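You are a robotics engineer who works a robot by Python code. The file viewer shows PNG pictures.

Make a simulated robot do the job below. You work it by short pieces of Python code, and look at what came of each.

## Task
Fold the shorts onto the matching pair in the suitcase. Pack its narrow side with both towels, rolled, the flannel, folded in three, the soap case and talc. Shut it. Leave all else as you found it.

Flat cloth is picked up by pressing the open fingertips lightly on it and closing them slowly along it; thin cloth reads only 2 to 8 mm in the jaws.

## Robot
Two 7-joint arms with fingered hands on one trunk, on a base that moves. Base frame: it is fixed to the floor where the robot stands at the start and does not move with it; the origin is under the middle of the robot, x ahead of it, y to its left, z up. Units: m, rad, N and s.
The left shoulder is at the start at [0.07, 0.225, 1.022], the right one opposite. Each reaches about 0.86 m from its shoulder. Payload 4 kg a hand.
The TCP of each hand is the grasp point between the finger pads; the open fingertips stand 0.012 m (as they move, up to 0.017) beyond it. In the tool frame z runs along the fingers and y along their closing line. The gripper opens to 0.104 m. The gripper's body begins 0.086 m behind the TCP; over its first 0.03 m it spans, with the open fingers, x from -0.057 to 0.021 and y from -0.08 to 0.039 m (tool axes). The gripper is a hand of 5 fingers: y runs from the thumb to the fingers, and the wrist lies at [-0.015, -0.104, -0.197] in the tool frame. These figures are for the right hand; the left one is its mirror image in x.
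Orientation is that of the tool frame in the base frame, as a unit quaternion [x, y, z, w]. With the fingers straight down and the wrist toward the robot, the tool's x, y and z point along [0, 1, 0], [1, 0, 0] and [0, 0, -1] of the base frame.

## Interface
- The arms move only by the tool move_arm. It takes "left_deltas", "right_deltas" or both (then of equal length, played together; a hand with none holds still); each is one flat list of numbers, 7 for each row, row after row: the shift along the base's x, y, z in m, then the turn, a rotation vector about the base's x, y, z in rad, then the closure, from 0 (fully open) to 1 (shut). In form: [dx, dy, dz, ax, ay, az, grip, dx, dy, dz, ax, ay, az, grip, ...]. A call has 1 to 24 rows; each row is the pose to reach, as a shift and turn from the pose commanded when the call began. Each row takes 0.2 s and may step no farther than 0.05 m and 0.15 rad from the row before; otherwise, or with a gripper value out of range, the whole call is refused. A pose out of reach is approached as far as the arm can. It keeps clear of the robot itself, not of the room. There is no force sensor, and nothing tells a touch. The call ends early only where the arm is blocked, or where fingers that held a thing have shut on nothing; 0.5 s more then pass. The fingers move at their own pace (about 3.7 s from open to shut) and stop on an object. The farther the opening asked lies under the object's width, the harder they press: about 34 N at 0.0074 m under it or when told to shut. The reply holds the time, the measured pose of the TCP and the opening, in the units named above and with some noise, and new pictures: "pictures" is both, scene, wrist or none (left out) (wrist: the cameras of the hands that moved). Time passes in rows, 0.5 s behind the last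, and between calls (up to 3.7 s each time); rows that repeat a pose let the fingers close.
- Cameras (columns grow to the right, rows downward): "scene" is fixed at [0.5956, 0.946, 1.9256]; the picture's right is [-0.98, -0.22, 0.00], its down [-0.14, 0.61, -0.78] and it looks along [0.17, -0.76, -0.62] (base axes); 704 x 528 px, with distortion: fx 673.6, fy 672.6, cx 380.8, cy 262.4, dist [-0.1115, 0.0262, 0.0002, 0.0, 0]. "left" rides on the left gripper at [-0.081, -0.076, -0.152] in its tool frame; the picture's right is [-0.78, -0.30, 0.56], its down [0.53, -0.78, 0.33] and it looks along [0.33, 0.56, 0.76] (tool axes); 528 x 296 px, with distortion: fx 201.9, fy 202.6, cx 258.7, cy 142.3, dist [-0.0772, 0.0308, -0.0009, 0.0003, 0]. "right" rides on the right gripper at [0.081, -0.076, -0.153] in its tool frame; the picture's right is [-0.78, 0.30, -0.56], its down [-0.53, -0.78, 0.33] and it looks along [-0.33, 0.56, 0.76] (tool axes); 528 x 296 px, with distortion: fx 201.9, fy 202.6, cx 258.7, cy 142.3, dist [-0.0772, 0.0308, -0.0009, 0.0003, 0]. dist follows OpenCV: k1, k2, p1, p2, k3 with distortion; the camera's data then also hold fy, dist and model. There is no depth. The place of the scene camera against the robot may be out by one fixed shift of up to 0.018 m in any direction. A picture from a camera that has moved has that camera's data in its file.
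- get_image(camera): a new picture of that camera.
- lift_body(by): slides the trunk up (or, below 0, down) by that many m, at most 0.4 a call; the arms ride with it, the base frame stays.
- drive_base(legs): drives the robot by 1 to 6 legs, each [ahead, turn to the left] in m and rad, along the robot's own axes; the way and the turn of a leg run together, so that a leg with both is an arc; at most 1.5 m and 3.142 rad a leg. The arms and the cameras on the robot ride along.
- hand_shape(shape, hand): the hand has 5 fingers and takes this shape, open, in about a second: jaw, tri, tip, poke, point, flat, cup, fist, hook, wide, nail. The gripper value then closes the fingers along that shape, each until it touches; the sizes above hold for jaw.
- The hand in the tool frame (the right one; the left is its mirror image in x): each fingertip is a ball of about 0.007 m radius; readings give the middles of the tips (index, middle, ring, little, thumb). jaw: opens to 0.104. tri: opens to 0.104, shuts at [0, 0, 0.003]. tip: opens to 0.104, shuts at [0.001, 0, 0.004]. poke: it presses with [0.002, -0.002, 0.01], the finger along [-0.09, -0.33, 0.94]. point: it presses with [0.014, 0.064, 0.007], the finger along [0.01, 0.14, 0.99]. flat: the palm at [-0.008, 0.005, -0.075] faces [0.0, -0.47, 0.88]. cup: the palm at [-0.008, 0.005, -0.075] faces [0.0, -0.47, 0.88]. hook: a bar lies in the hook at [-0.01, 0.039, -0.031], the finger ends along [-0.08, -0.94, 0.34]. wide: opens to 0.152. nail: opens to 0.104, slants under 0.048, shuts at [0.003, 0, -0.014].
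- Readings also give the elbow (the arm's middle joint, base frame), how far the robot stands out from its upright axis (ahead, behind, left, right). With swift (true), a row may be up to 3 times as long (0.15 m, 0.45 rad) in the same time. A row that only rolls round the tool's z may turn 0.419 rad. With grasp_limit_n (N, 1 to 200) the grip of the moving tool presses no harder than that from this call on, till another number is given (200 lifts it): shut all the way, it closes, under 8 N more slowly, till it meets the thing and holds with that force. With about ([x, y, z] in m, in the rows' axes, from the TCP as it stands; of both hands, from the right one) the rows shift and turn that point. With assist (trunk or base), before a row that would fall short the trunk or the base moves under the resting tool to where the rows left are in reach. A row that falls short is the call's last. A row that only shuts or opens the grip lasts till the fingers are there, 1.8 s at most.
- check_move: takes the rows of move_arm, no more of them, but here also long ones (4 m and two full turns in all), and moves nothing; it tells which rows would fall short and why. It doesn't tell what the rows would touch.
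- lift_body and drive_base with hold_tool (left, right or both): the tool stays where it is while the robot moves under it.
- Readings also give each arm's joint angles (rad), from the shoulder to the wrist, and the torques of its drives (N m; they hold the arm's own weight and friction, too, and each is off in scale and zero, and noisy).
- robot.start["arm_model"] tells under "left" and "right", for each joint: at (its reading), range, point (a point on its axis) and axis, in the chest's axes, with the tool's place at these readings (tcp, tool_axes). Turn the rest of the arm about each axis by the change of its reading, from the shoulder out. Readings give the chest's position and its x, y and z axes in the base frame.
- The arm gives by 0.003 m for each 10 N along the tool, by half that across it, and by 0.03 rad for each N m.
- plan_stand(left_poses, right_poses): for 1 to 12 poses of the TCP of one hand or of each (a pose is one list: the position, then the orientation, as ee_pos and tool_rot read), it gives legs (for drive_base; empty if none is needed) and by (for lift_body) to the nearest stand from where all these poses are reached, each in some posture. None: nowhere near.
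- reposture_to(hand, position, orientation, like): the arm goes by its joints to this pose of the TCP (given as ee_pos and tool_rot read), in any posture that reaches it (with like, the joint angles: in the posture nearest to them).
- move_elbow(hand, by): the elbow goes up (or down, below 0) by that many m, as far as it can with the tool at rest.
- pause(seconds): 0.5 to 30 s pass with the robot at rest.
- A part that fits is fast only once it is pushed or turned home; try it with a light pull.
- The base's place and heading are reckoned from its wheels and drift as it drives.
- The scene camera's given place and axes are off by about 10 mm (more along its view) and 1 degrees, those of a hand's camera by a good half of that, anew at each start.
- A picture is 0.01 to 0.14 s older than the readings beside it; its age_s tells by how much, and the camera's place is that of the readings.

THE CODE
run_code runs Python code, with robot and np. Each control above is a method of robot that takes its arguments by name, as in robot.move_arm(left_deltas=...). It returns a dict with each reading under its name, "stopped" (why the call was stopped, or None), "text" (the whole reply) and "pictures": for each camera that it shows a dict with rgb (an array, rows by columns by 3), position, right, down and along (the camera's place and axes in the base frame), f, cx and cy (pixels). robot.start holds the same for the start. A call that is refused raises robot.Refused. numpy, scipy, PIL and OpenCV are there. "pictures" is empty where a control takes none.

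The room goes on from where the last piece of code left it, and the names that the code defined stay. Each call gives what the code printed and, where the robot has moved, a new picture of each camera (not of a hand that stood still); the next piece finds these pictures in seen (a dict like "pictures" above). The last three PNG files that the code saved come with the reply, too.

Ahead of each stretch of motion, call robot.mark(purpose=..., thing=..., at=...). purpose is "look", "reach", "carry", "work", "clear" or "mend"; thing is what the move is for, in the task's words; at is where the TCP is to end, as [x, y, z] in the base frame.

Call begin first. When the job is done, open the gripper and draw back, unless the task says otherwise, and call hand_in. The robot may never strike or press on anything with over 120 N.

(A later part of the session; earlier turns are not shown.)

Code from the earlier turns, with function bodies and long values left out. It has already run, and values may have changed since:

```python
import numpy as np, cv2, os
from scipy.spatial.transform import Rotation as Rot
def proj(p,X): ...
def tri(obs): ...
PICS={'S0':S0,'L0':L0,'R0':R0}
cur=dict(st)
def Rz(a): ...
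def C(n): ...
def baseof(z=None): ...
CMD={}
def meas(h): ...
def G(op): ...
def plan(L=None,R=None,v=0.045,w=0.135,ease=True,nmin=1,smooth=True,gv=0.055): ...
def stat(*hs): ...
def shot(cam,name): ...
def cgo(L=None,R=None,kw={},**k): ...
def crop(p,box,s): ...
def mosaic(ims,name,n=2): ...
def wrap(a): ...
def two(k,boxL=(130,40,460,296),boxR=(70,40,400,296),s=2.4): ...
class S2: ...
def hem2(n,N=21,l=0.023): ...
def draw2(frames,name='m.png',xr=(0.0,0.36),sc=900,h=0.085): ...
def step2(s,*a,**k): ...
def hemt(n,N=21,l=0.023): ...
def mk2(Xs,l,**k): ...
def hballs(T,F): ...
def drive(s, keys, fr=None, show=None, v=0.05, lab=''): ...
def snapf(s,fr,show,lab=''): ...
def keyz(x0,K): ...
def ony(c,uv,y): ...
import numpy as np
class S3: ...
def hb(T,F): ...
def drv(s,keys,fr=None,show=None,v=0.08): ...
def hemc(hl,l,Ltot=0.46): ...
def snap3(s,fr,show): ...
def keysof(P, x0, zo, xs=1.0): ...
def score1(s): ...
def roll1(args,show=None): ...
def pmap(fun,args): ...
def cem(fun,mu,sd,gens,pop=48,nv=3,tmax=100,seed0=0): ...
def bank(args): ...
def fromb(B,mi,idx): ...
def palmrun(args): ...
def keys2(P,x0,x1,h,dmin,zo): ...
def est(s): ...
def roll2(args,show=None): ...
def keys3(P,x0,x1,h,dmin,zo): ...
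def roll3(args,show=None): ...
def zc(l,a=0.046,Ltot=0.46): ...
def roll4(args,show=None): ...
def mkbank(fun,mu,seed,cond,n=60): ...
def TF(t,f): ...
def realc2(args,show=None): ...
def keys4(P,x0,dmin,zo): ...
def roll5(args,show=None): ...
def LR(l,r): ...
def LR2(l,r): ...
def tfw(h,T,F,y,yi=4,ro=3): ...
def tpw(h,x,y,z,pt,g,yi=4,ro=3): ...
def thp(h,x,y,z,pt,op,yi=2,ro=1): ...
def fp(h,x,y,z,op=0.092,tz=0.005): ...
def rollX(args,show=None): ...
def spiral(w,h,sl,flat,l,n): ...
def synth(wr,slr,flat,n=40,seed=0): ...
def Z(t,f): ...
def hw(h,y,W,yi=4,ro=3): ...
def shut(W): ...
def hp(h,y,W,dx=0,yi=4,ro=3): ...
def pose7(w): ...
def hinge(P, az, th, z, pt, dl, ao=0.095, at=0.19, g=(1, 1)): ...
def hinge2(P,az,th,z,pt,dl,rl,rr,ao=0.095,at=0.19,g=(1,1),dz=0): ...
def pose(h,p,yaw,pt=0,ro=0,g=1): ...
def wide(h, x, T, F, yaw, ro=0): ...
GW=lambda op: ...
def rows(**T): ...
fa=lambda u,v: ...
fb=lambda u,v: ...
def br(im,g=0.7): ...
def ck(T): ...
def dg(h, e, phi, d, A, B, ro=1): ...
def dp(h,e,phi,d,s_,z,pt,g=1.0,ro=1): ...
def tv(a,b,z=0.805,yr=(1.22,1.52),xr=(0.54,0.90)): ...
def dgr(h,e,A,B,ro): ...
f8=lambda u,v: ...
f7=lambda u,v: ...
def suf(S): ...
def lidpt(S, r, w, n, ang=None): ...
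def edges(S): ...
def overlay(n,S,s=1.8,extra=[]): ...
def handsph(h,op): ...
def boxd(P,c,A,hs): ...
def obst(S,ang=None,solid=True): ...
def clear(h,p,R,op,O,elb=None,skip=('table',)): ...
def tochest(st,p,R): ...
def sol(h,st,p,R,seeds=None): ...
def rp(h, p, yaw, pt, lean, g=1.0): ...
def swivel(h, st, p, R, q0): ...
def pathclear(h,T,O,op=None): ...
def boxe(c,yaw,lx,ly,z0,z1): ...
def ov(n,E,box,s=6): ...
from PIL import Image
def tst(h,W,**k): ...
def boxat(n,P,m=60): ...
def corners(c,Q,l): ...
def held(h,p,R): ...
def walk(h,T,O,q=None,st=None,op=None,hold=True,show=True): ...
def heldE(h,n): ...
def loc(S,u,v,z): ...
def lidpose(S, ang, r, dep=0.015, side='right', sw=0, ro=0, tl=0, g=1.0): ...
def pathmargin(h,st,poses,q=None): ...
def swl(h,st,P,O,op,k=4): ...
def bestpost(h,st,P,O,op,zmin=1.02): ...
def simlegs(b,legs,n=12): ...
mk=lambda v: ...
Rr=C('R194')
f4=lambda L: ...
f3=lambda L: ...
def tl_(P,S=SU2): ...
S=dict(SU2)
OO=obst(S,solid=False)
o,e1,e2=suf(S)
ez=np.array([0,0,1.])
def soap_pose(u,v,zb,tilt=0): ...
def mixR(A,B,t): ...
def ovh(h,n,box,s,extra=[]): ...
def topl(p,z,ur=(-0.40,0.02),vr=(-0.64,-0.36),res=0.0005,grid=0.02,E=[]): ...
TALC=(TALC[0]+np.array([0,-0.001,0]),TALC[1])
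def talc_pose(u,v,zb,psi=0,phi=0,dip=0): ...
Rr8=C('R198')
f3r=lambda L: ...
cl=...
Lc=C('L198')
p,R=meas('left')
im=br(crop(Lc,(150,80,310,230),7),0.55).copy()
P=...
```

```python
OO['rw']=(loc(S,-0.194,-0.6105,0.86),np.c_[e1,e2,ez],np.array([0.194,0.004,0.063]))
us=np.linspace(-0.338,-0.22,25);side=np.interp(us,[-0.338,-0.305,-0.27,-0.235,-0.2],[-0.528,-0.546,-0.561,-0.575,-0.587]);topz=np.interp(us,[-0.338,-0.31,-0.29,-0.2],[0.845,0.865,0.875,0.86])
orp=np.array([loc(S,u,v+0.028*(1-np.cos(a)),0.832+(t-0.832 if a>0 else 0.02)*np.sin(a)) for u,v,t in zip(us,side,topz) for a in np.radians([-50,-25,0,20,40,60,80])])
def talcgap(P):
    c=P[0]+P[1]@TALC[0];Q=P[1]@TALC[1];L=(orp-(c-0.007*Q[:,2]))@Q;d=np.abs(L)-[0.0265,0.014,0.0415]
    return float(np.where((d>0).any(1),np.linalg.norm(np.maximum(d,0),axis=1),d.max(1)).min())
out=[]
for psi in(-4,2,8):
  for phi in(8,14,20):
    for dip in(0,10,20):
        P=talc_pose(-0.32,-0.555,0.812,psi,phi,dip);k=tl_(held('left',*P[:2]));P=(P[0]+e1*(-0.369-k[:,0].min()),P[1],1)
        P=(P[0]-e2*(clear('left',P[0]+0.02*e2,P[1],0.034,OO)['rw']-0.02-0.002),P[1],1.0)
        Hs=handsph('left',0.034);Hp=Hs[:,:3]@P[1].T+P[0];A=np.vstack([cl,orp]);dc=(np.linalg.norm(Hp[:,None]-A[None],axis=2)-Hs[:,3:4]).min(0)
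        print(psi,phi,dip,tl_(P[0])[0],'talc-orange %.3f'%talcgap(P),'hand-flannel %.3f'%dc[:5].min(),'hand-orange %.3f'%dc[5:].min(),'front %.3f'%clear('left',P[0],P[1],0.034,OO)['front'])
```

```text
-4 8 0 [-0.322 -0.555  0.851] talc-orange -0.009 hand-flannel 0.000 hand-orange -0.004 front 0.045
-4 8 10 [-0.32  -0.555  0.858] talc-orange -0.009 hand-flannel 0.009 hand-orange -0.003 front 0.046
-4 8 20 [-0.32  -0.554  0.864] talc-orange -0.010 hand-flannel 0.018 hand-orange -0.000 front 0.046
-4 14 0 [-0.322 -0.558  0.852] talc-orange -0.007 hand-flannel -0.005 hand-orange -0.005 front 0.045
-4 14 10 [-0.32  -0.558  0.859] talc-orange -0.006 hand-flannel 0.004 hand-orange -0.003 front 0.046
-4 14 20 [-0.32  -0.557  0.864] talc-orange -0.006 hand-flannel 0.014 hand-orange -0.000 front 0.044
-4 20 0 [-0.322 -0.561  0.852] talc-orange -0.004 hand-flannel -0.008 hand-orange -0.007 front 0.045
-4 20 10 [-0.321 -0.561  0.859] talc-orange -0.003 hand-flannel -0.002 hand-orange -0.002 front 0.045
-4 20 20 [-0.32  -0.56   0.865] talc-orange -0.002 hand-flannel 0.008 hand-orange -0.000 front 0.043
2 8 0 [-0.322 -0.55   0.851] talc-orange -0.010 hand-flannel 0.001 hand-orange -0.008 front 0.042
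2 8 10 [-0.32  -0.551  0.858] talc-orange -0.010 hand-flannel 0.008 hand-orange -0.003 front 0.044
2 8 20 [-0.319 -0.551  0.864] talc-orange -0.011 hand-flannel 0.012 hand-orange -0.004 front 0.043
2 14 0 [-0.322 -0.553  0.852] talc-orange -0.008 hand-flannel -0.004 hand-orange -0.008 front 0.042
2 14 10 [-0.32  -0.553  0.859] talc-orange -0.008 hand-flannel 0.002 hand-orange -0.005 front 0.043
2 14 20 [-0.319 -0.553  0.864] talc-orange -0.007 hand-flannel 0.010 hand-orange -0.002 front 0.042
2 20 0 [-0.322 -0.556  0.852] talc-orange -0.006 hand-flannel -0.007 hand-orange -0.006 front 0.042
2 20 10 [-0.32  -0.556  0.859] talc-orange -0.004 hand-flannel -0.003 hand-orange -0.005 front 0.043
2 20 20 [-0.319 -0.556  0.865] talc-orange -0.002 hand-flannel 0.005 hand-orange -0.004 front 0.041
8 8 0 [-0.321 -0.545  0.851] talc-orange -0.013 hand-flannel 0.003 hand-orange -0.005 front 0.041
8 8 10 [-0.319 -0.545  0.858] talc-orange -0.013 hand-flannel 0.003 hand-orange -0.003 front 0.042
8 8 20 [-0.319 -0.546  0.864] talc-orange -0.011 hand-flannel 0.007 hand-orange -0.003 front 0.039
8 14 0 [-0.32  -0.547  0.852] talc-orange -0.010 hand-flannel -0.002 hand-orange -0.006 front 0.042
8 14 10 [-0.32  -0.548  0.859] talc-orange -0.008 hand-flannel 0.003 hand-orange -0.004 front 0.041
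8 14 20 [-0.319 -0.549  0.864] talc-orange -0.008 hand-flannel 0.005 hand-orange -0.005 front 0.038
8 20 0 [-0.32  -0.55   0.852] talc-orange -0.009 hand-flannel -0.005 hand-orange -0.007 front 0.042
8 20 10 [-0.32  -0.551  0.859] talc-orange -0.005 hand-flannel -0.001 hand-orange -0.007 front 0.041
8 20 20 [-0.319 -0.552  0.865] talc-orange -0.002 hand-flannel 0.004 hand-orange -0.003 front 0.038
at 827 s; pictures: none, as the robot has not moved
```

```python
def talc_fit(psi,phi,dip,cl_=0.002,uf=-0.369):
    P=talc_pose(-0.32,-0.555,0.812,psi,phi,dip);k=tl_(held('left',*P[:2]));P=(P[0]+e1*(uf-k[:,0].min()),P[1],1)
    return (P[0]-e2*(clear('left',P[0]+0.02*e2,P[1],0.034,OO)['rw']-0.02-cl_),P[1],1.0)
Pt=talc_fit(-3,16,12);print(Pt[0],tl_(Pt[0]))
Lw=[(Pt[0]+[0.03,0.07,0.15],mixR(CMD['left'][1],Pt[1],0.75),1.0),(Pt[0]+0.004*e2+0.004*e1+[0,0,0.06],Pt[1],1.0)]
T=plan(L=Lw+[Pt],v=0.04,w=0.11);walk('left',T,OO,op=0.03)
pr_,Rr_=meas('right');Hr=handsph('right',0.07);Hrp=Hr[:,:3]@Rr_.T+pr_;Hs=handsph('left',0.03)
print(min((np.linalg.norm((Hs[:,:3]@R.T+p)[:,None]-Hrp[None],axis=2)-Hs[:,3:4]-Hr[None,:,3]).min() for p,R,g in T['left']))
t=ck(T)['text'];print(t[:200])
if 'every row is in reach' in t:
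    robot.mark(purpose='carry',thing='talc',at=Pt[0].round(3).tolist())
    ok=cgo(L=Lw,v=0.04,w=0.11);print(ok);stat('left')
    a,b=two(199,(130,40,460,296),(0,40,330,296),2.6)
```

```text
[0.5838 0.0171 0.8601] [[-0.321 -0.558  0.86 ]]
[0.743 0.275 1.04 ] 0.34 2.17 [0.75 0.68 1.17] {'back': 0.186, 'front': 0.215, 'lw': 0.218, 'rw': 0.302, 'div': 0.149, 'lid': 0.174, 'wall': 0.446, 'table': 0.227} [0.167, 0.177, 0.272, 0.311, 0.118, 0.153, 0.432, 0.181]
[0.719 0.245 1.039] 0.36 2.15 [0.76 0.65 1.16] {'back': 0.202, 'front': 0.196, 'lw': 0.207, 'rw': 0.275, 'div': 0.136, 'lid': 0.193, 'wall': 0.466, 'table': 0.227} [0.18, 0.16, 0.305, 0.277, 0.097, 0.173, 0.453, 0.18]
[0.695 0.214 1.037] 0.4 2.12 [0.76 0.62 1.15] {'back': 0.216, 'front': 0.177, 'lw': 0.193, 'rw': 0.248, 'div': 0.129, 'lid': 0.212, 'wall': 0.464, 'table': 0.224} [0.193, 0.143, 0.339, 0.244, 0.084, 0.192, 0.474, 0.178]
[0.672 0.182 1.033] 0.44 2.07 [0.76 0.59 1.14] {'back': 0.229, 'front': 0.159, 'lw': 0.179, 'rw': 0.218, 'div': 0.125, 'lid': 0.206, 'wall': 0.46, 'table': 0.22} [0.206, 0.123, 0.373, 0.209, 0.079, 0.21, 0.495, 0.175]
[0.65  0.15  1.027] 0.51 2.01 [0.76 0.56 1.13] {'back': 0.236, 'front': 0.141, 'lw': 0.165, 'rw': 0.187, 'div': 0.117, 'lid': 0.201, 'wall': 0.459, 'table': 0.214} [0.219, 0.101, 0.405, 0.174, 0.078, 0.226, 0.514, 0.171]
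[0.63  0.118 1.02 ] 0.59 1.93 [0.76 0.54 1.12] {'back': 0.228, 'front': 0.123, 'lw': 0.152, 'rw': 0.154, 'div': 0.116, 'lid': 0.2, 'wall': 0.462, 'table': 0.205} [0.23, 0.08, 0.438, 0.139, 0.09, 0.24, 0.532, 0.164]
[0.613 0.084 1.009] 0.61 1.83 [0.75 0.51 1.1 ] {'back': 0.222, 'front': 0.105, 'lw': 0.141, 'rw': 0.12, 'div': 0.123, 'lid': 0.203, 'wall': 0.469, 'table': 0.194} [0.239, 0.061, 0.473, 0.102, 0.112, 0.251, 0.547, 0.156]
[0.601 0.055 0.986] 0.54 1.72 [0.74 0.49 1.09] {'back': 0.218, 'front': 0.083, 'lw': 0.131, 'rw': 0.082, 'div': 0.128, 'lid': 0.207, 'wall': 0.479, 'table': 0.17} [0.242, 0.042, 0.497, 0.066, 0.132, 0.254, 0.557, 0.134]
[0.594 0.033 0.955] 0.48 1.62 [0.72 0.48 1.07] {'back': 0.216, 'front': 0.062, 'lw': 0.119, 'rw': 0.045, 'div': 0.126, 'lid': 0.214, 'wall': 0.49, 'table': 0.138} [0.246, 0.033, 0.515, 0.041, 0.147, 0.258, 0.564, 0.104]
[0.588 0.02  0.918] 0.45 1.52 [0.71 0.47 1.05] {'back': 0.216, 'front': 0.049, 'lw': 0.105, 'rw': 0.018, 'div': 0.106, 'lid': 0.221, 'wall': 0.504, 'table': 0.102} [0.251, 0.015, 0.525, 0.027, 0.15, 0.265, 0.569, 0.069]
[0.585 0.017 0.88 ] 0.44 1.45 [0.7  0.47 1.03] {'back': 0.219, 'front': 0.045, 'lw': 0.093, 'rw': 0.004, 'div': 0.079, 'lid': 0.228, 'wall': 0.515, 'table': 0.063} [0.254, 0.012, 0.528, 0.024, 0.148, 0.275, 0.572, 0.03]
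[0.584 0.017 0.86 ] 0.43 1.42 [0.69 0.47 1.02] {'back': 0.215, 'front': 0.045, 'lw': 0.087, 'rw': 0.003, 'div': 0.063, 'lid': 0.226, 'wall': 0.518, 'table': 0.043} [0.255, 0.011, 0.529, 0.024, 0.148, 0.281, 0.573, 0.011]
0.08333799507274614
every row is in reach
left fingertips at the last pose, as now bent (base frame): [[0.575, -0.001, 0.863], [0.591, -0.004, 0.859], [0.607, -0.005, 0.857], [0.626, 0.0, 0.864], [0.584, 0.039, 0.851]]
True
left pos [0.5876 0.0208 0.9195] err [-0.5  0.1 -0.6] rot [ 0.004  0.003 -0.004] open 0.0245 q [1.045, 0.047, -1.367, 1.517, 1.265, -0.766, 0.042] tq [16.73, -3.45, 8.19, 3.94, 0.44, 1.07, 0.24] elb [0.707, 0.471, 1.042]
t 829.6 chest [0.294, 0.3917, 1.2043]
at 830 s; pictures: scene, left, m.png
```

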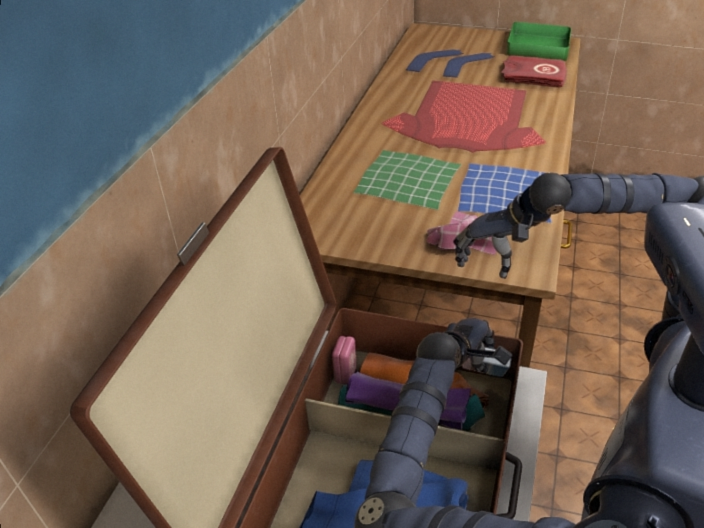

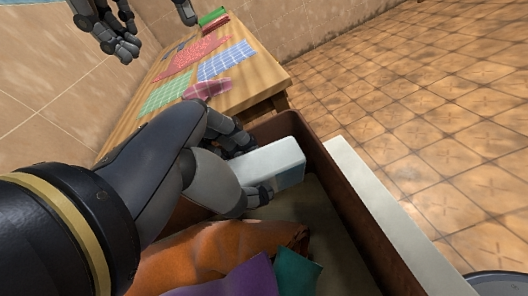

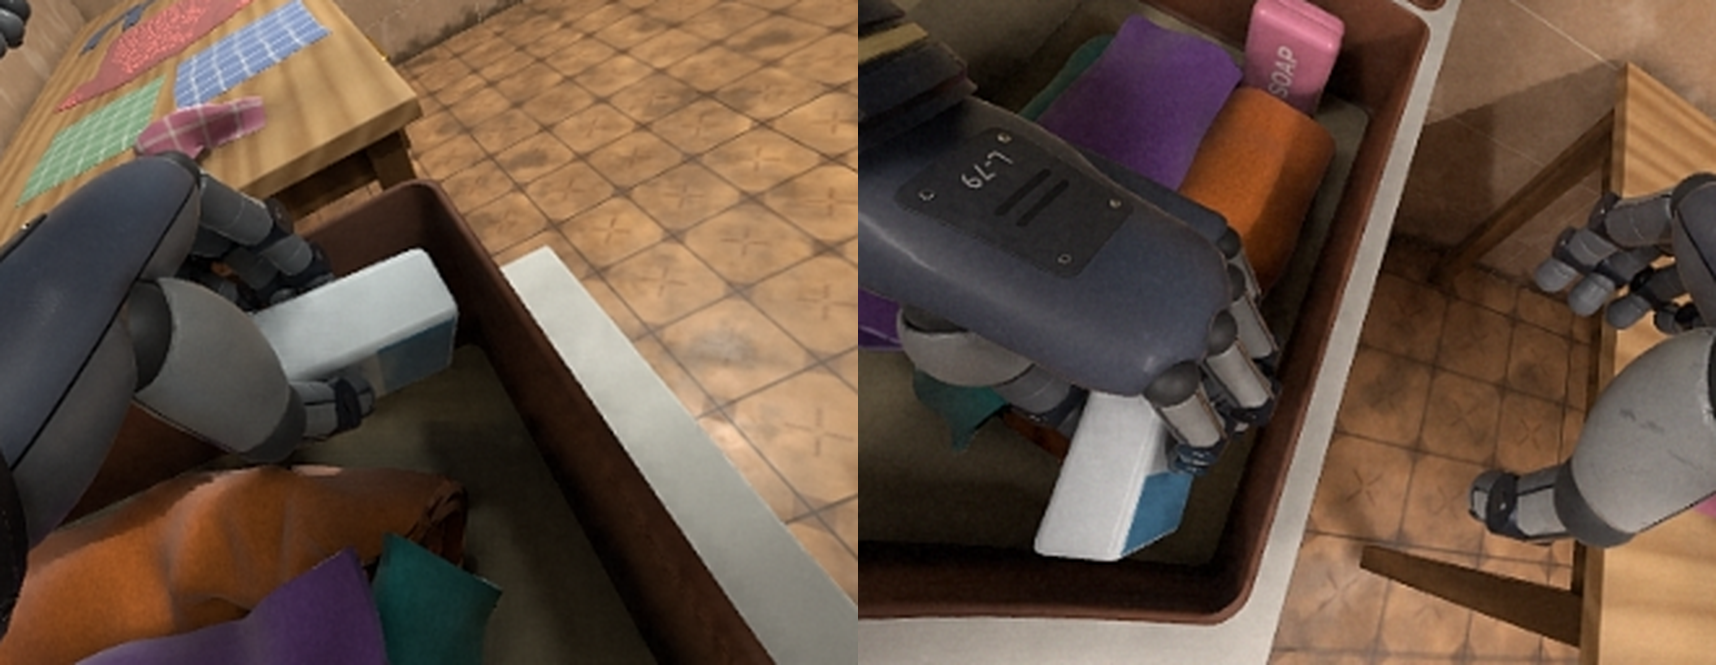

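```python
print(tl_(C('R199')['position']))
mosaic([topl(C('R199'),0.935,(-0.40,-0.2),(-0.64,-0.48),0.00025,0.01),topl(C('R199'),0.89,(-0.40,-0.2),(-0.64,-0.48),0.00025,0.01),ovh('left','R199',(50,140,170,290),5.3)],'m.png',3)
print(tl_(meas('left')[0]))
```

```text
[[-0.34  -0.577  1.205]]
[[-0.317 -0.554  0.92 ]]
at 830 s; pictures: m.png
```

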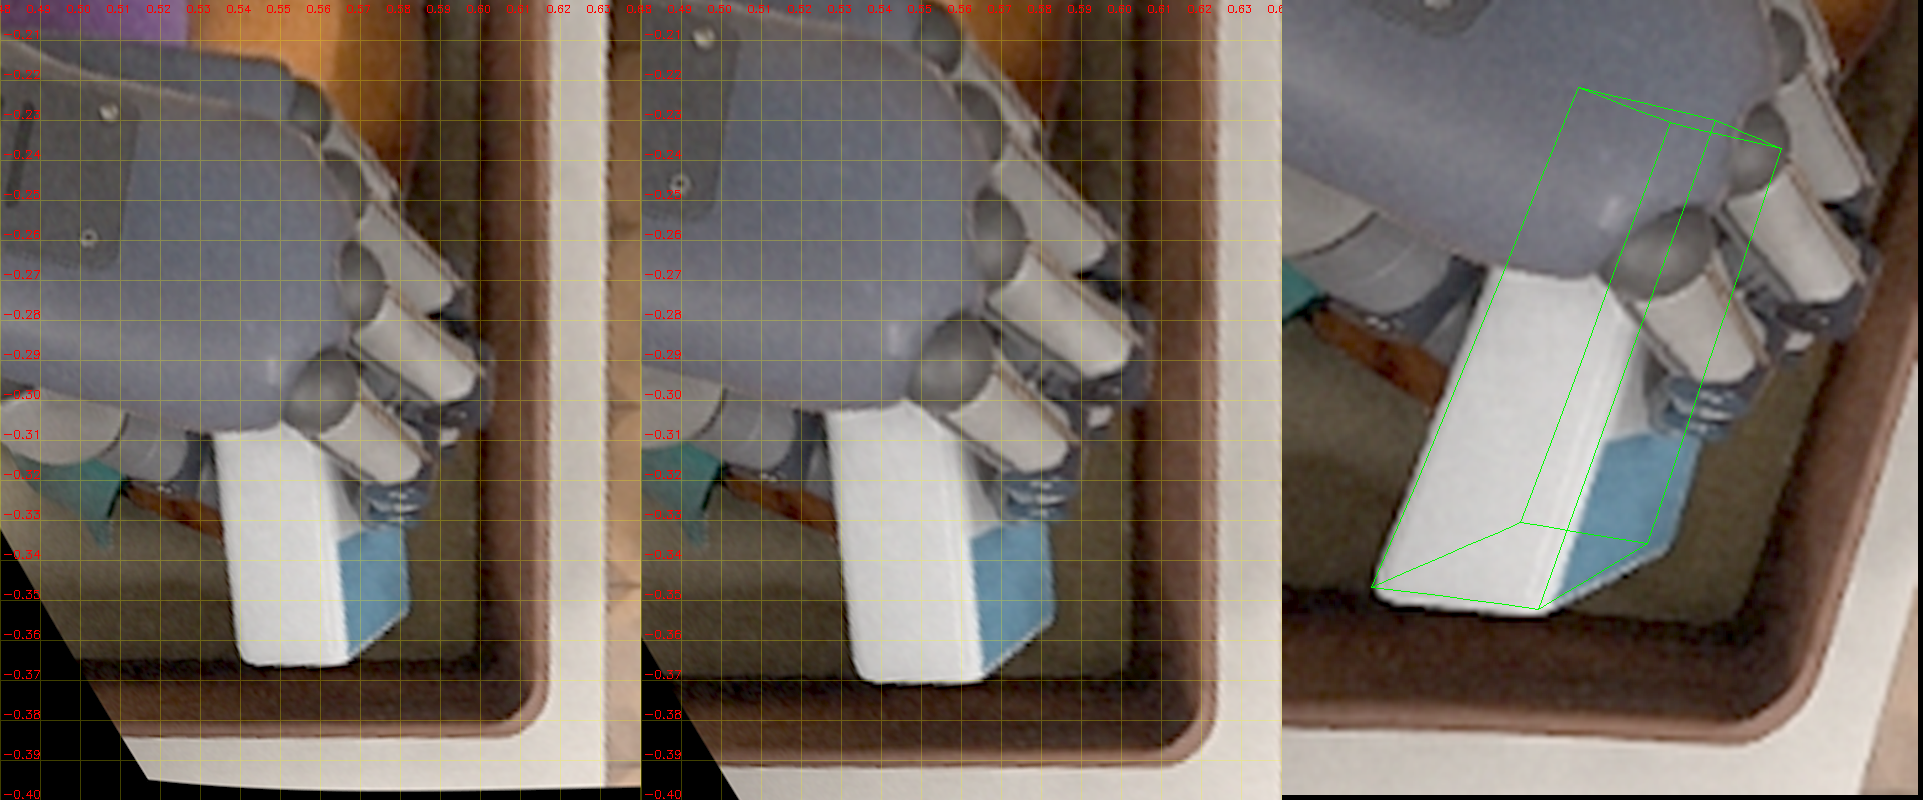

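```python
Pt=(loc(S,-0.320,-0.557,0.860),Pt[1],1.0)
ok=cgo(L=[(Pt[0]+[0,0,0.03],Pt[1],1.0),Pt],v=0.015);print(ok);stat('left');print(cur['left_fingertips'])
a,b=two(200,(130,80,400,296),(0,80,270,296),3.2)
```

```text
True
left pos [0.5838 0.0177 0.8597] err [-0.9 -0.4 -0.3] rot [ 0.004  0.003 -0.004] open 0.024 q [0.962, 0.028, -1.424, 1.415, 1.271, -0.672, -0.07] tq [16.96, -4.52, 7.64, 4.05, 0.4, 1.02, 0.2] elb [0.691, 0.47, 1.018]
t 831.0 chest [0.294, 0.3916, 1.2045]
[[-0.0054, 0.0196, 0.004], [0.0108, 0.0193, 0.0053], [0.0257, 0.018, 0.0016], [0.0435, 0.0133, -0.0133], [-0.0008, -0.0229, 0.0036]]
at 831 s; pictures: scene, left, m.png
```

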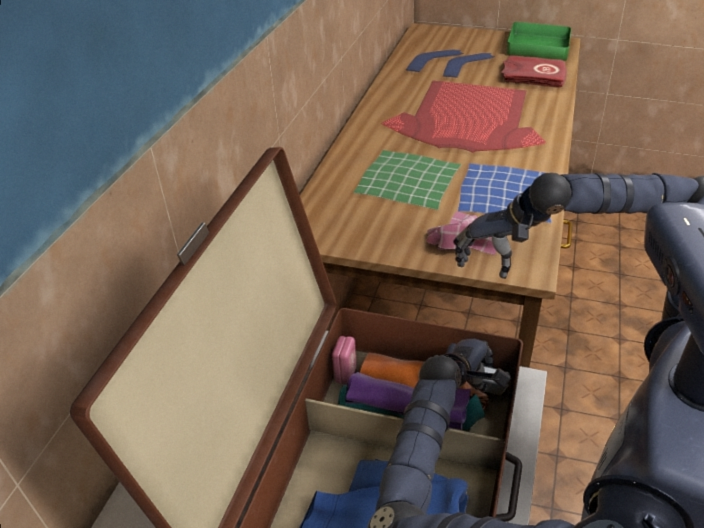

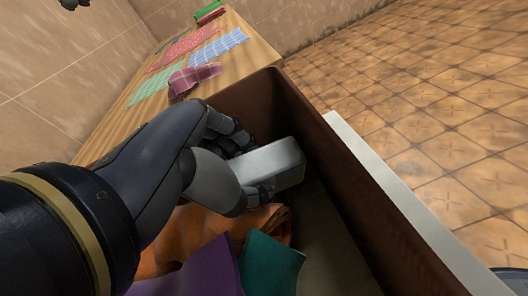

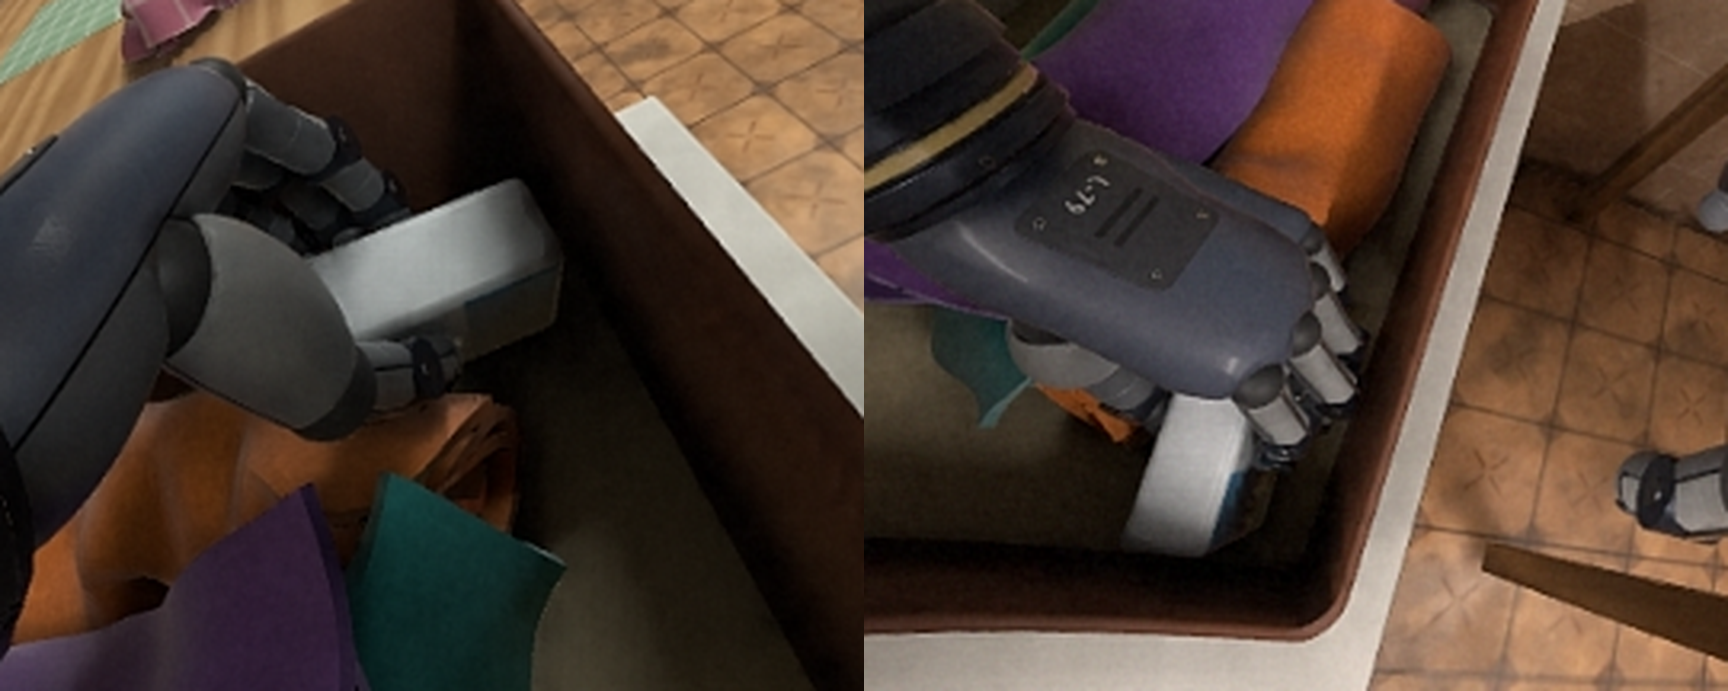

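```python
p0,R0=CMD['left'];p1=p0+[0,0,-0.002]
robot.mark(purpose='clear',thing='talc',at=(p1+[0.01,0.04,0.13]).round(3).tolist())
rows(L=[(p1,R0,1.0),(p1,R0,G(0.032)),(p1+0.001*e2,R0,G(0.038)),(p1+0.001*e2,R0,G(0.038))]);print(cur['left_opening'],cur['left_fingertips'])
a=shot('left','L201');b=shot('right','R201')
if cur['left_opening']>0.033:
    ok=cgo(L=[(p1+0.002*e2+[0,0,0.025],R0,G(0.039)),(p1+0.01*e2+[0,0,0.06],R0,G(0.042)),(p1+[0.01,0.05,0.13],R0,G(0.05))],v=0.025);print(ok)
c=shot('left','L202');d=shot('right','R202')
mosaic([br(crop(a,(130,80,400,296),3),0.65),br(crop(b,(0,80,270,296),3),0.65),br(crop(c,(130,80,400,296),3),0.65),br(crop(d,(0,80,270,296),3),0.65)],'m.png')
```

```text
0.0366 [[-0.0062, 0.026, 0.0047], [0.0116, 0.0259, 0.004], [0.0264, 0.0265, 0.0009], [0.043, 0.0279, -0.0123], [0.0003, -0.0281, 0.003]]
True
at 834 s; pictures: scene, left, m.png
```

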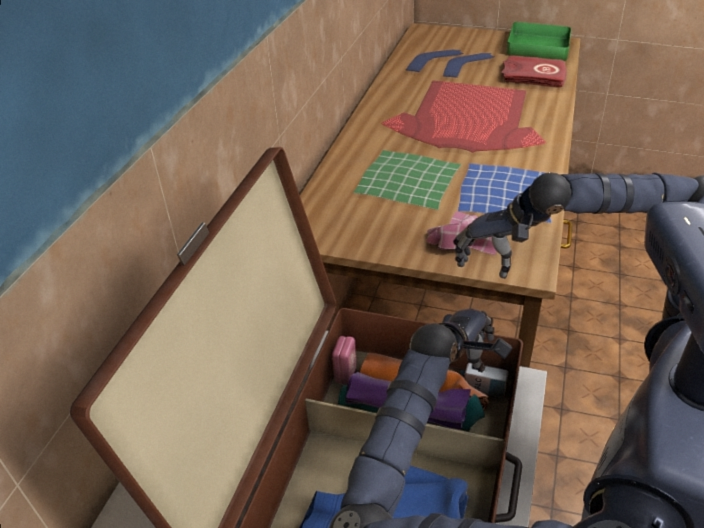

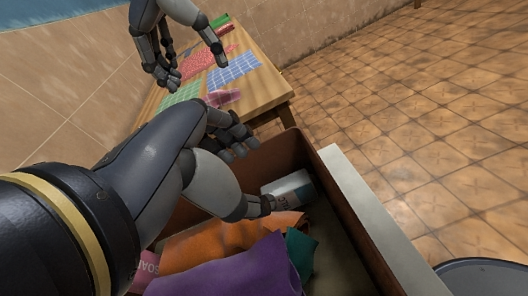

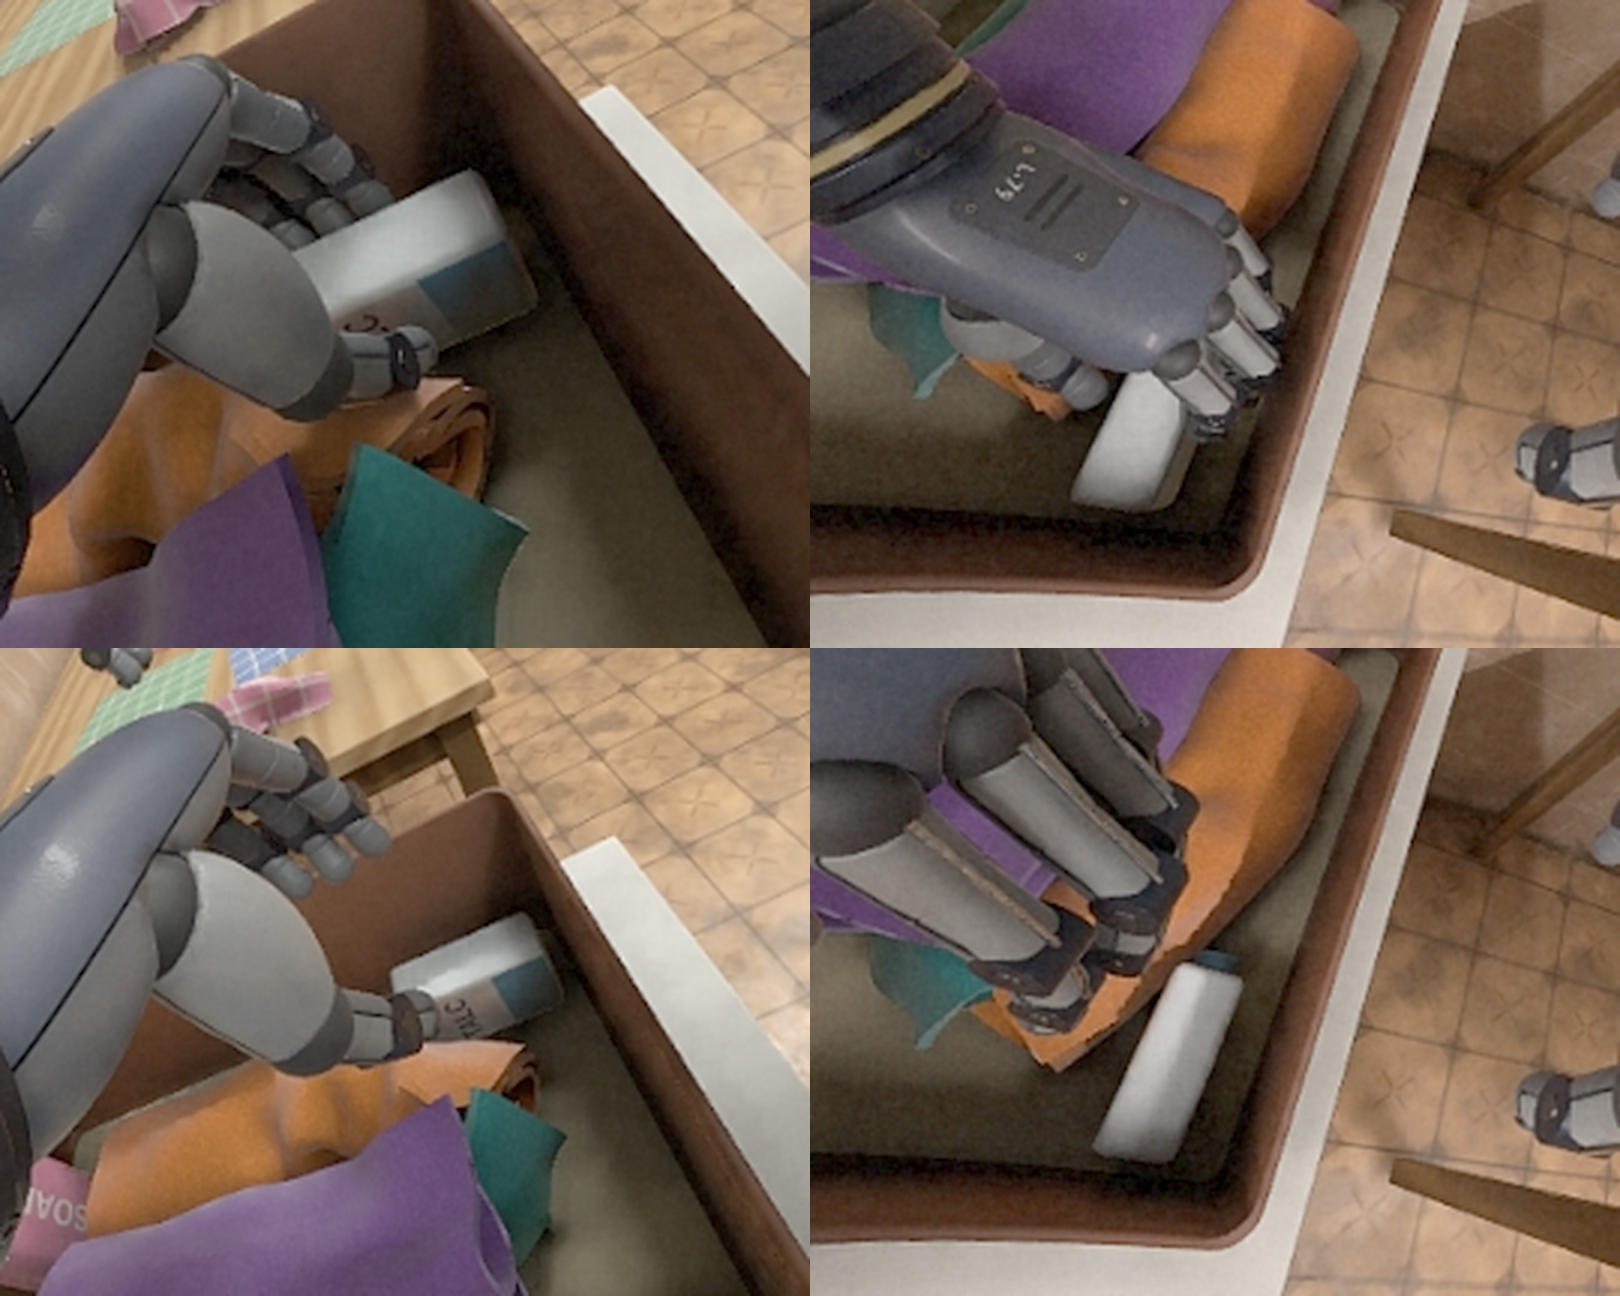

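```python
s=shot('scene','S202')
mosaic([br(crop(s,(150,190,250,290),8),0.7),br(crop(s,(450,420,560,528),7.4),0.7)],'m.png')
mosaic([overlay('L198',S,1.8),overlay('R198',S,1.8),overlay('R196',S,1.8),overlay('R193',S,1.8)],'m2.png')
# earlier pictures that show the middle of the lid's top edge or the case's front
tp=lidpt(S,S['D'],S['W']/2,0.012);fr=loc(S,-0.388,-0.307,0.91);L=[]
for n,p in PICS.items():
    if p.get('cam')=='scene':continue
    for nm,X in(('top',tp),('front',fr)):
        d=X-np.array(p['position'])
        if d@np.array(p['along'])>0.3*np.linalg.norm(d):
            uv=proj(p,X[None])[0]
            if 10<uv[0]<518 and 10<uv[1]<286 and np.linalg.norm(d)<0.65 and (nm=='top' or d@e1>0.03): L.append((nm,n,uv.round().tolist(),round(float(np.linalg.norm(d)),2)))
print(L)
```

```text
[('front', 'L0', [357.0, 182.0], 0.52), ('top', 'R18', [507.0, 181.0], 0.62), ('top', 'R185', [499.0, 123.0], 0.58), ('top', 'R186', [514.0, 149.0], 0.55), ('top', 'R187', [514.0, 149.0], 0.55), ('top', 'R188', [514.0, 149.0], 0.55), ('top', 'R189', [514.0, 149.0], 0.55), ('top', 'R190', [514.0, 149.0], 0.55)]
at 834 s; pictures: m.png, m2.png
```

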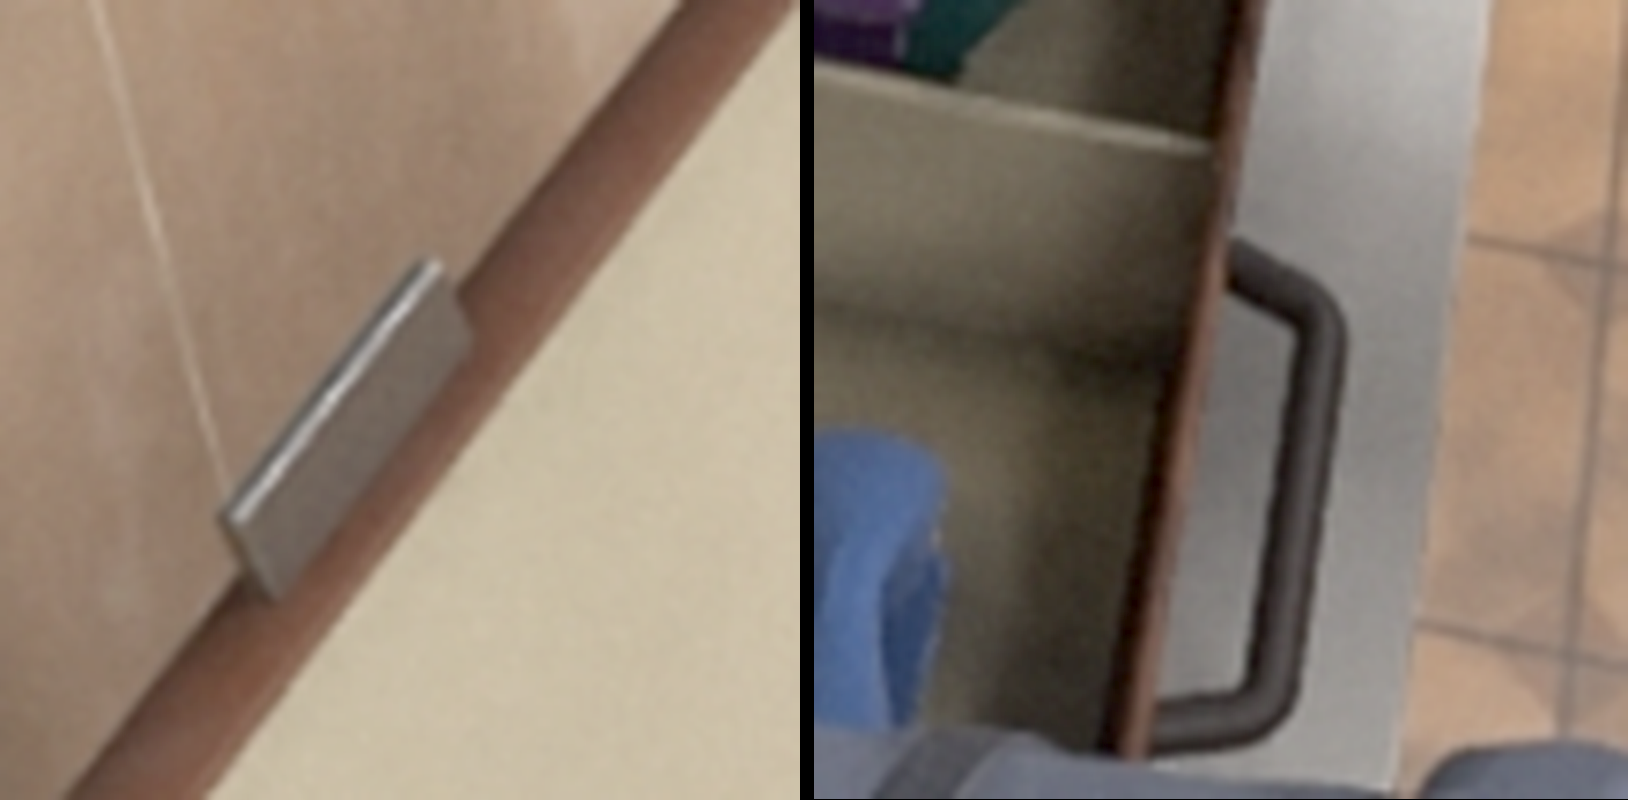

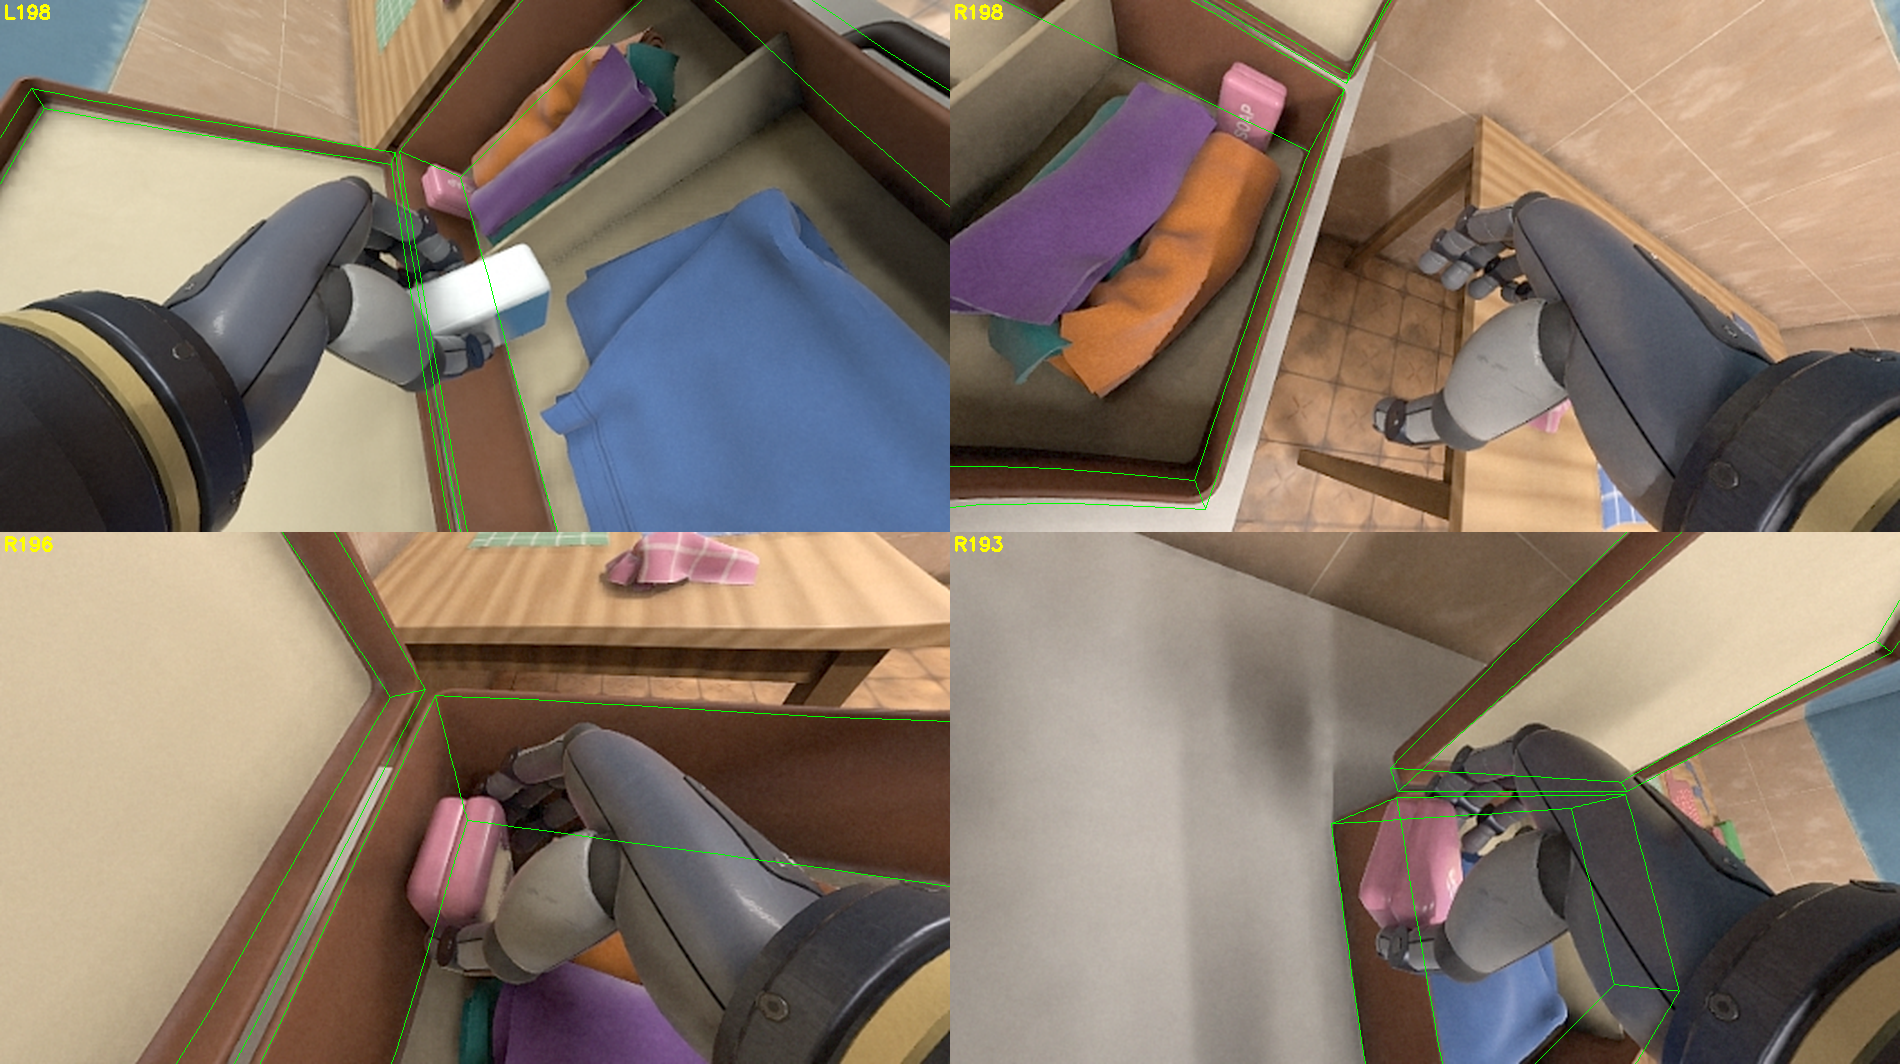

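```python
mosaic([br(crop(C('L198'),(0,20,250,160),3.6),0.6),br(crop(C('R189'),(220,0,528,160),2.9),0.6),br(crop(C('R193'),(230,0,528,160),3),0.6),br(crop(C('R196'),(120,0,300,296),1.7),0.6)],'m.png')
```

```text
at 834 s; pictures: m.png
```

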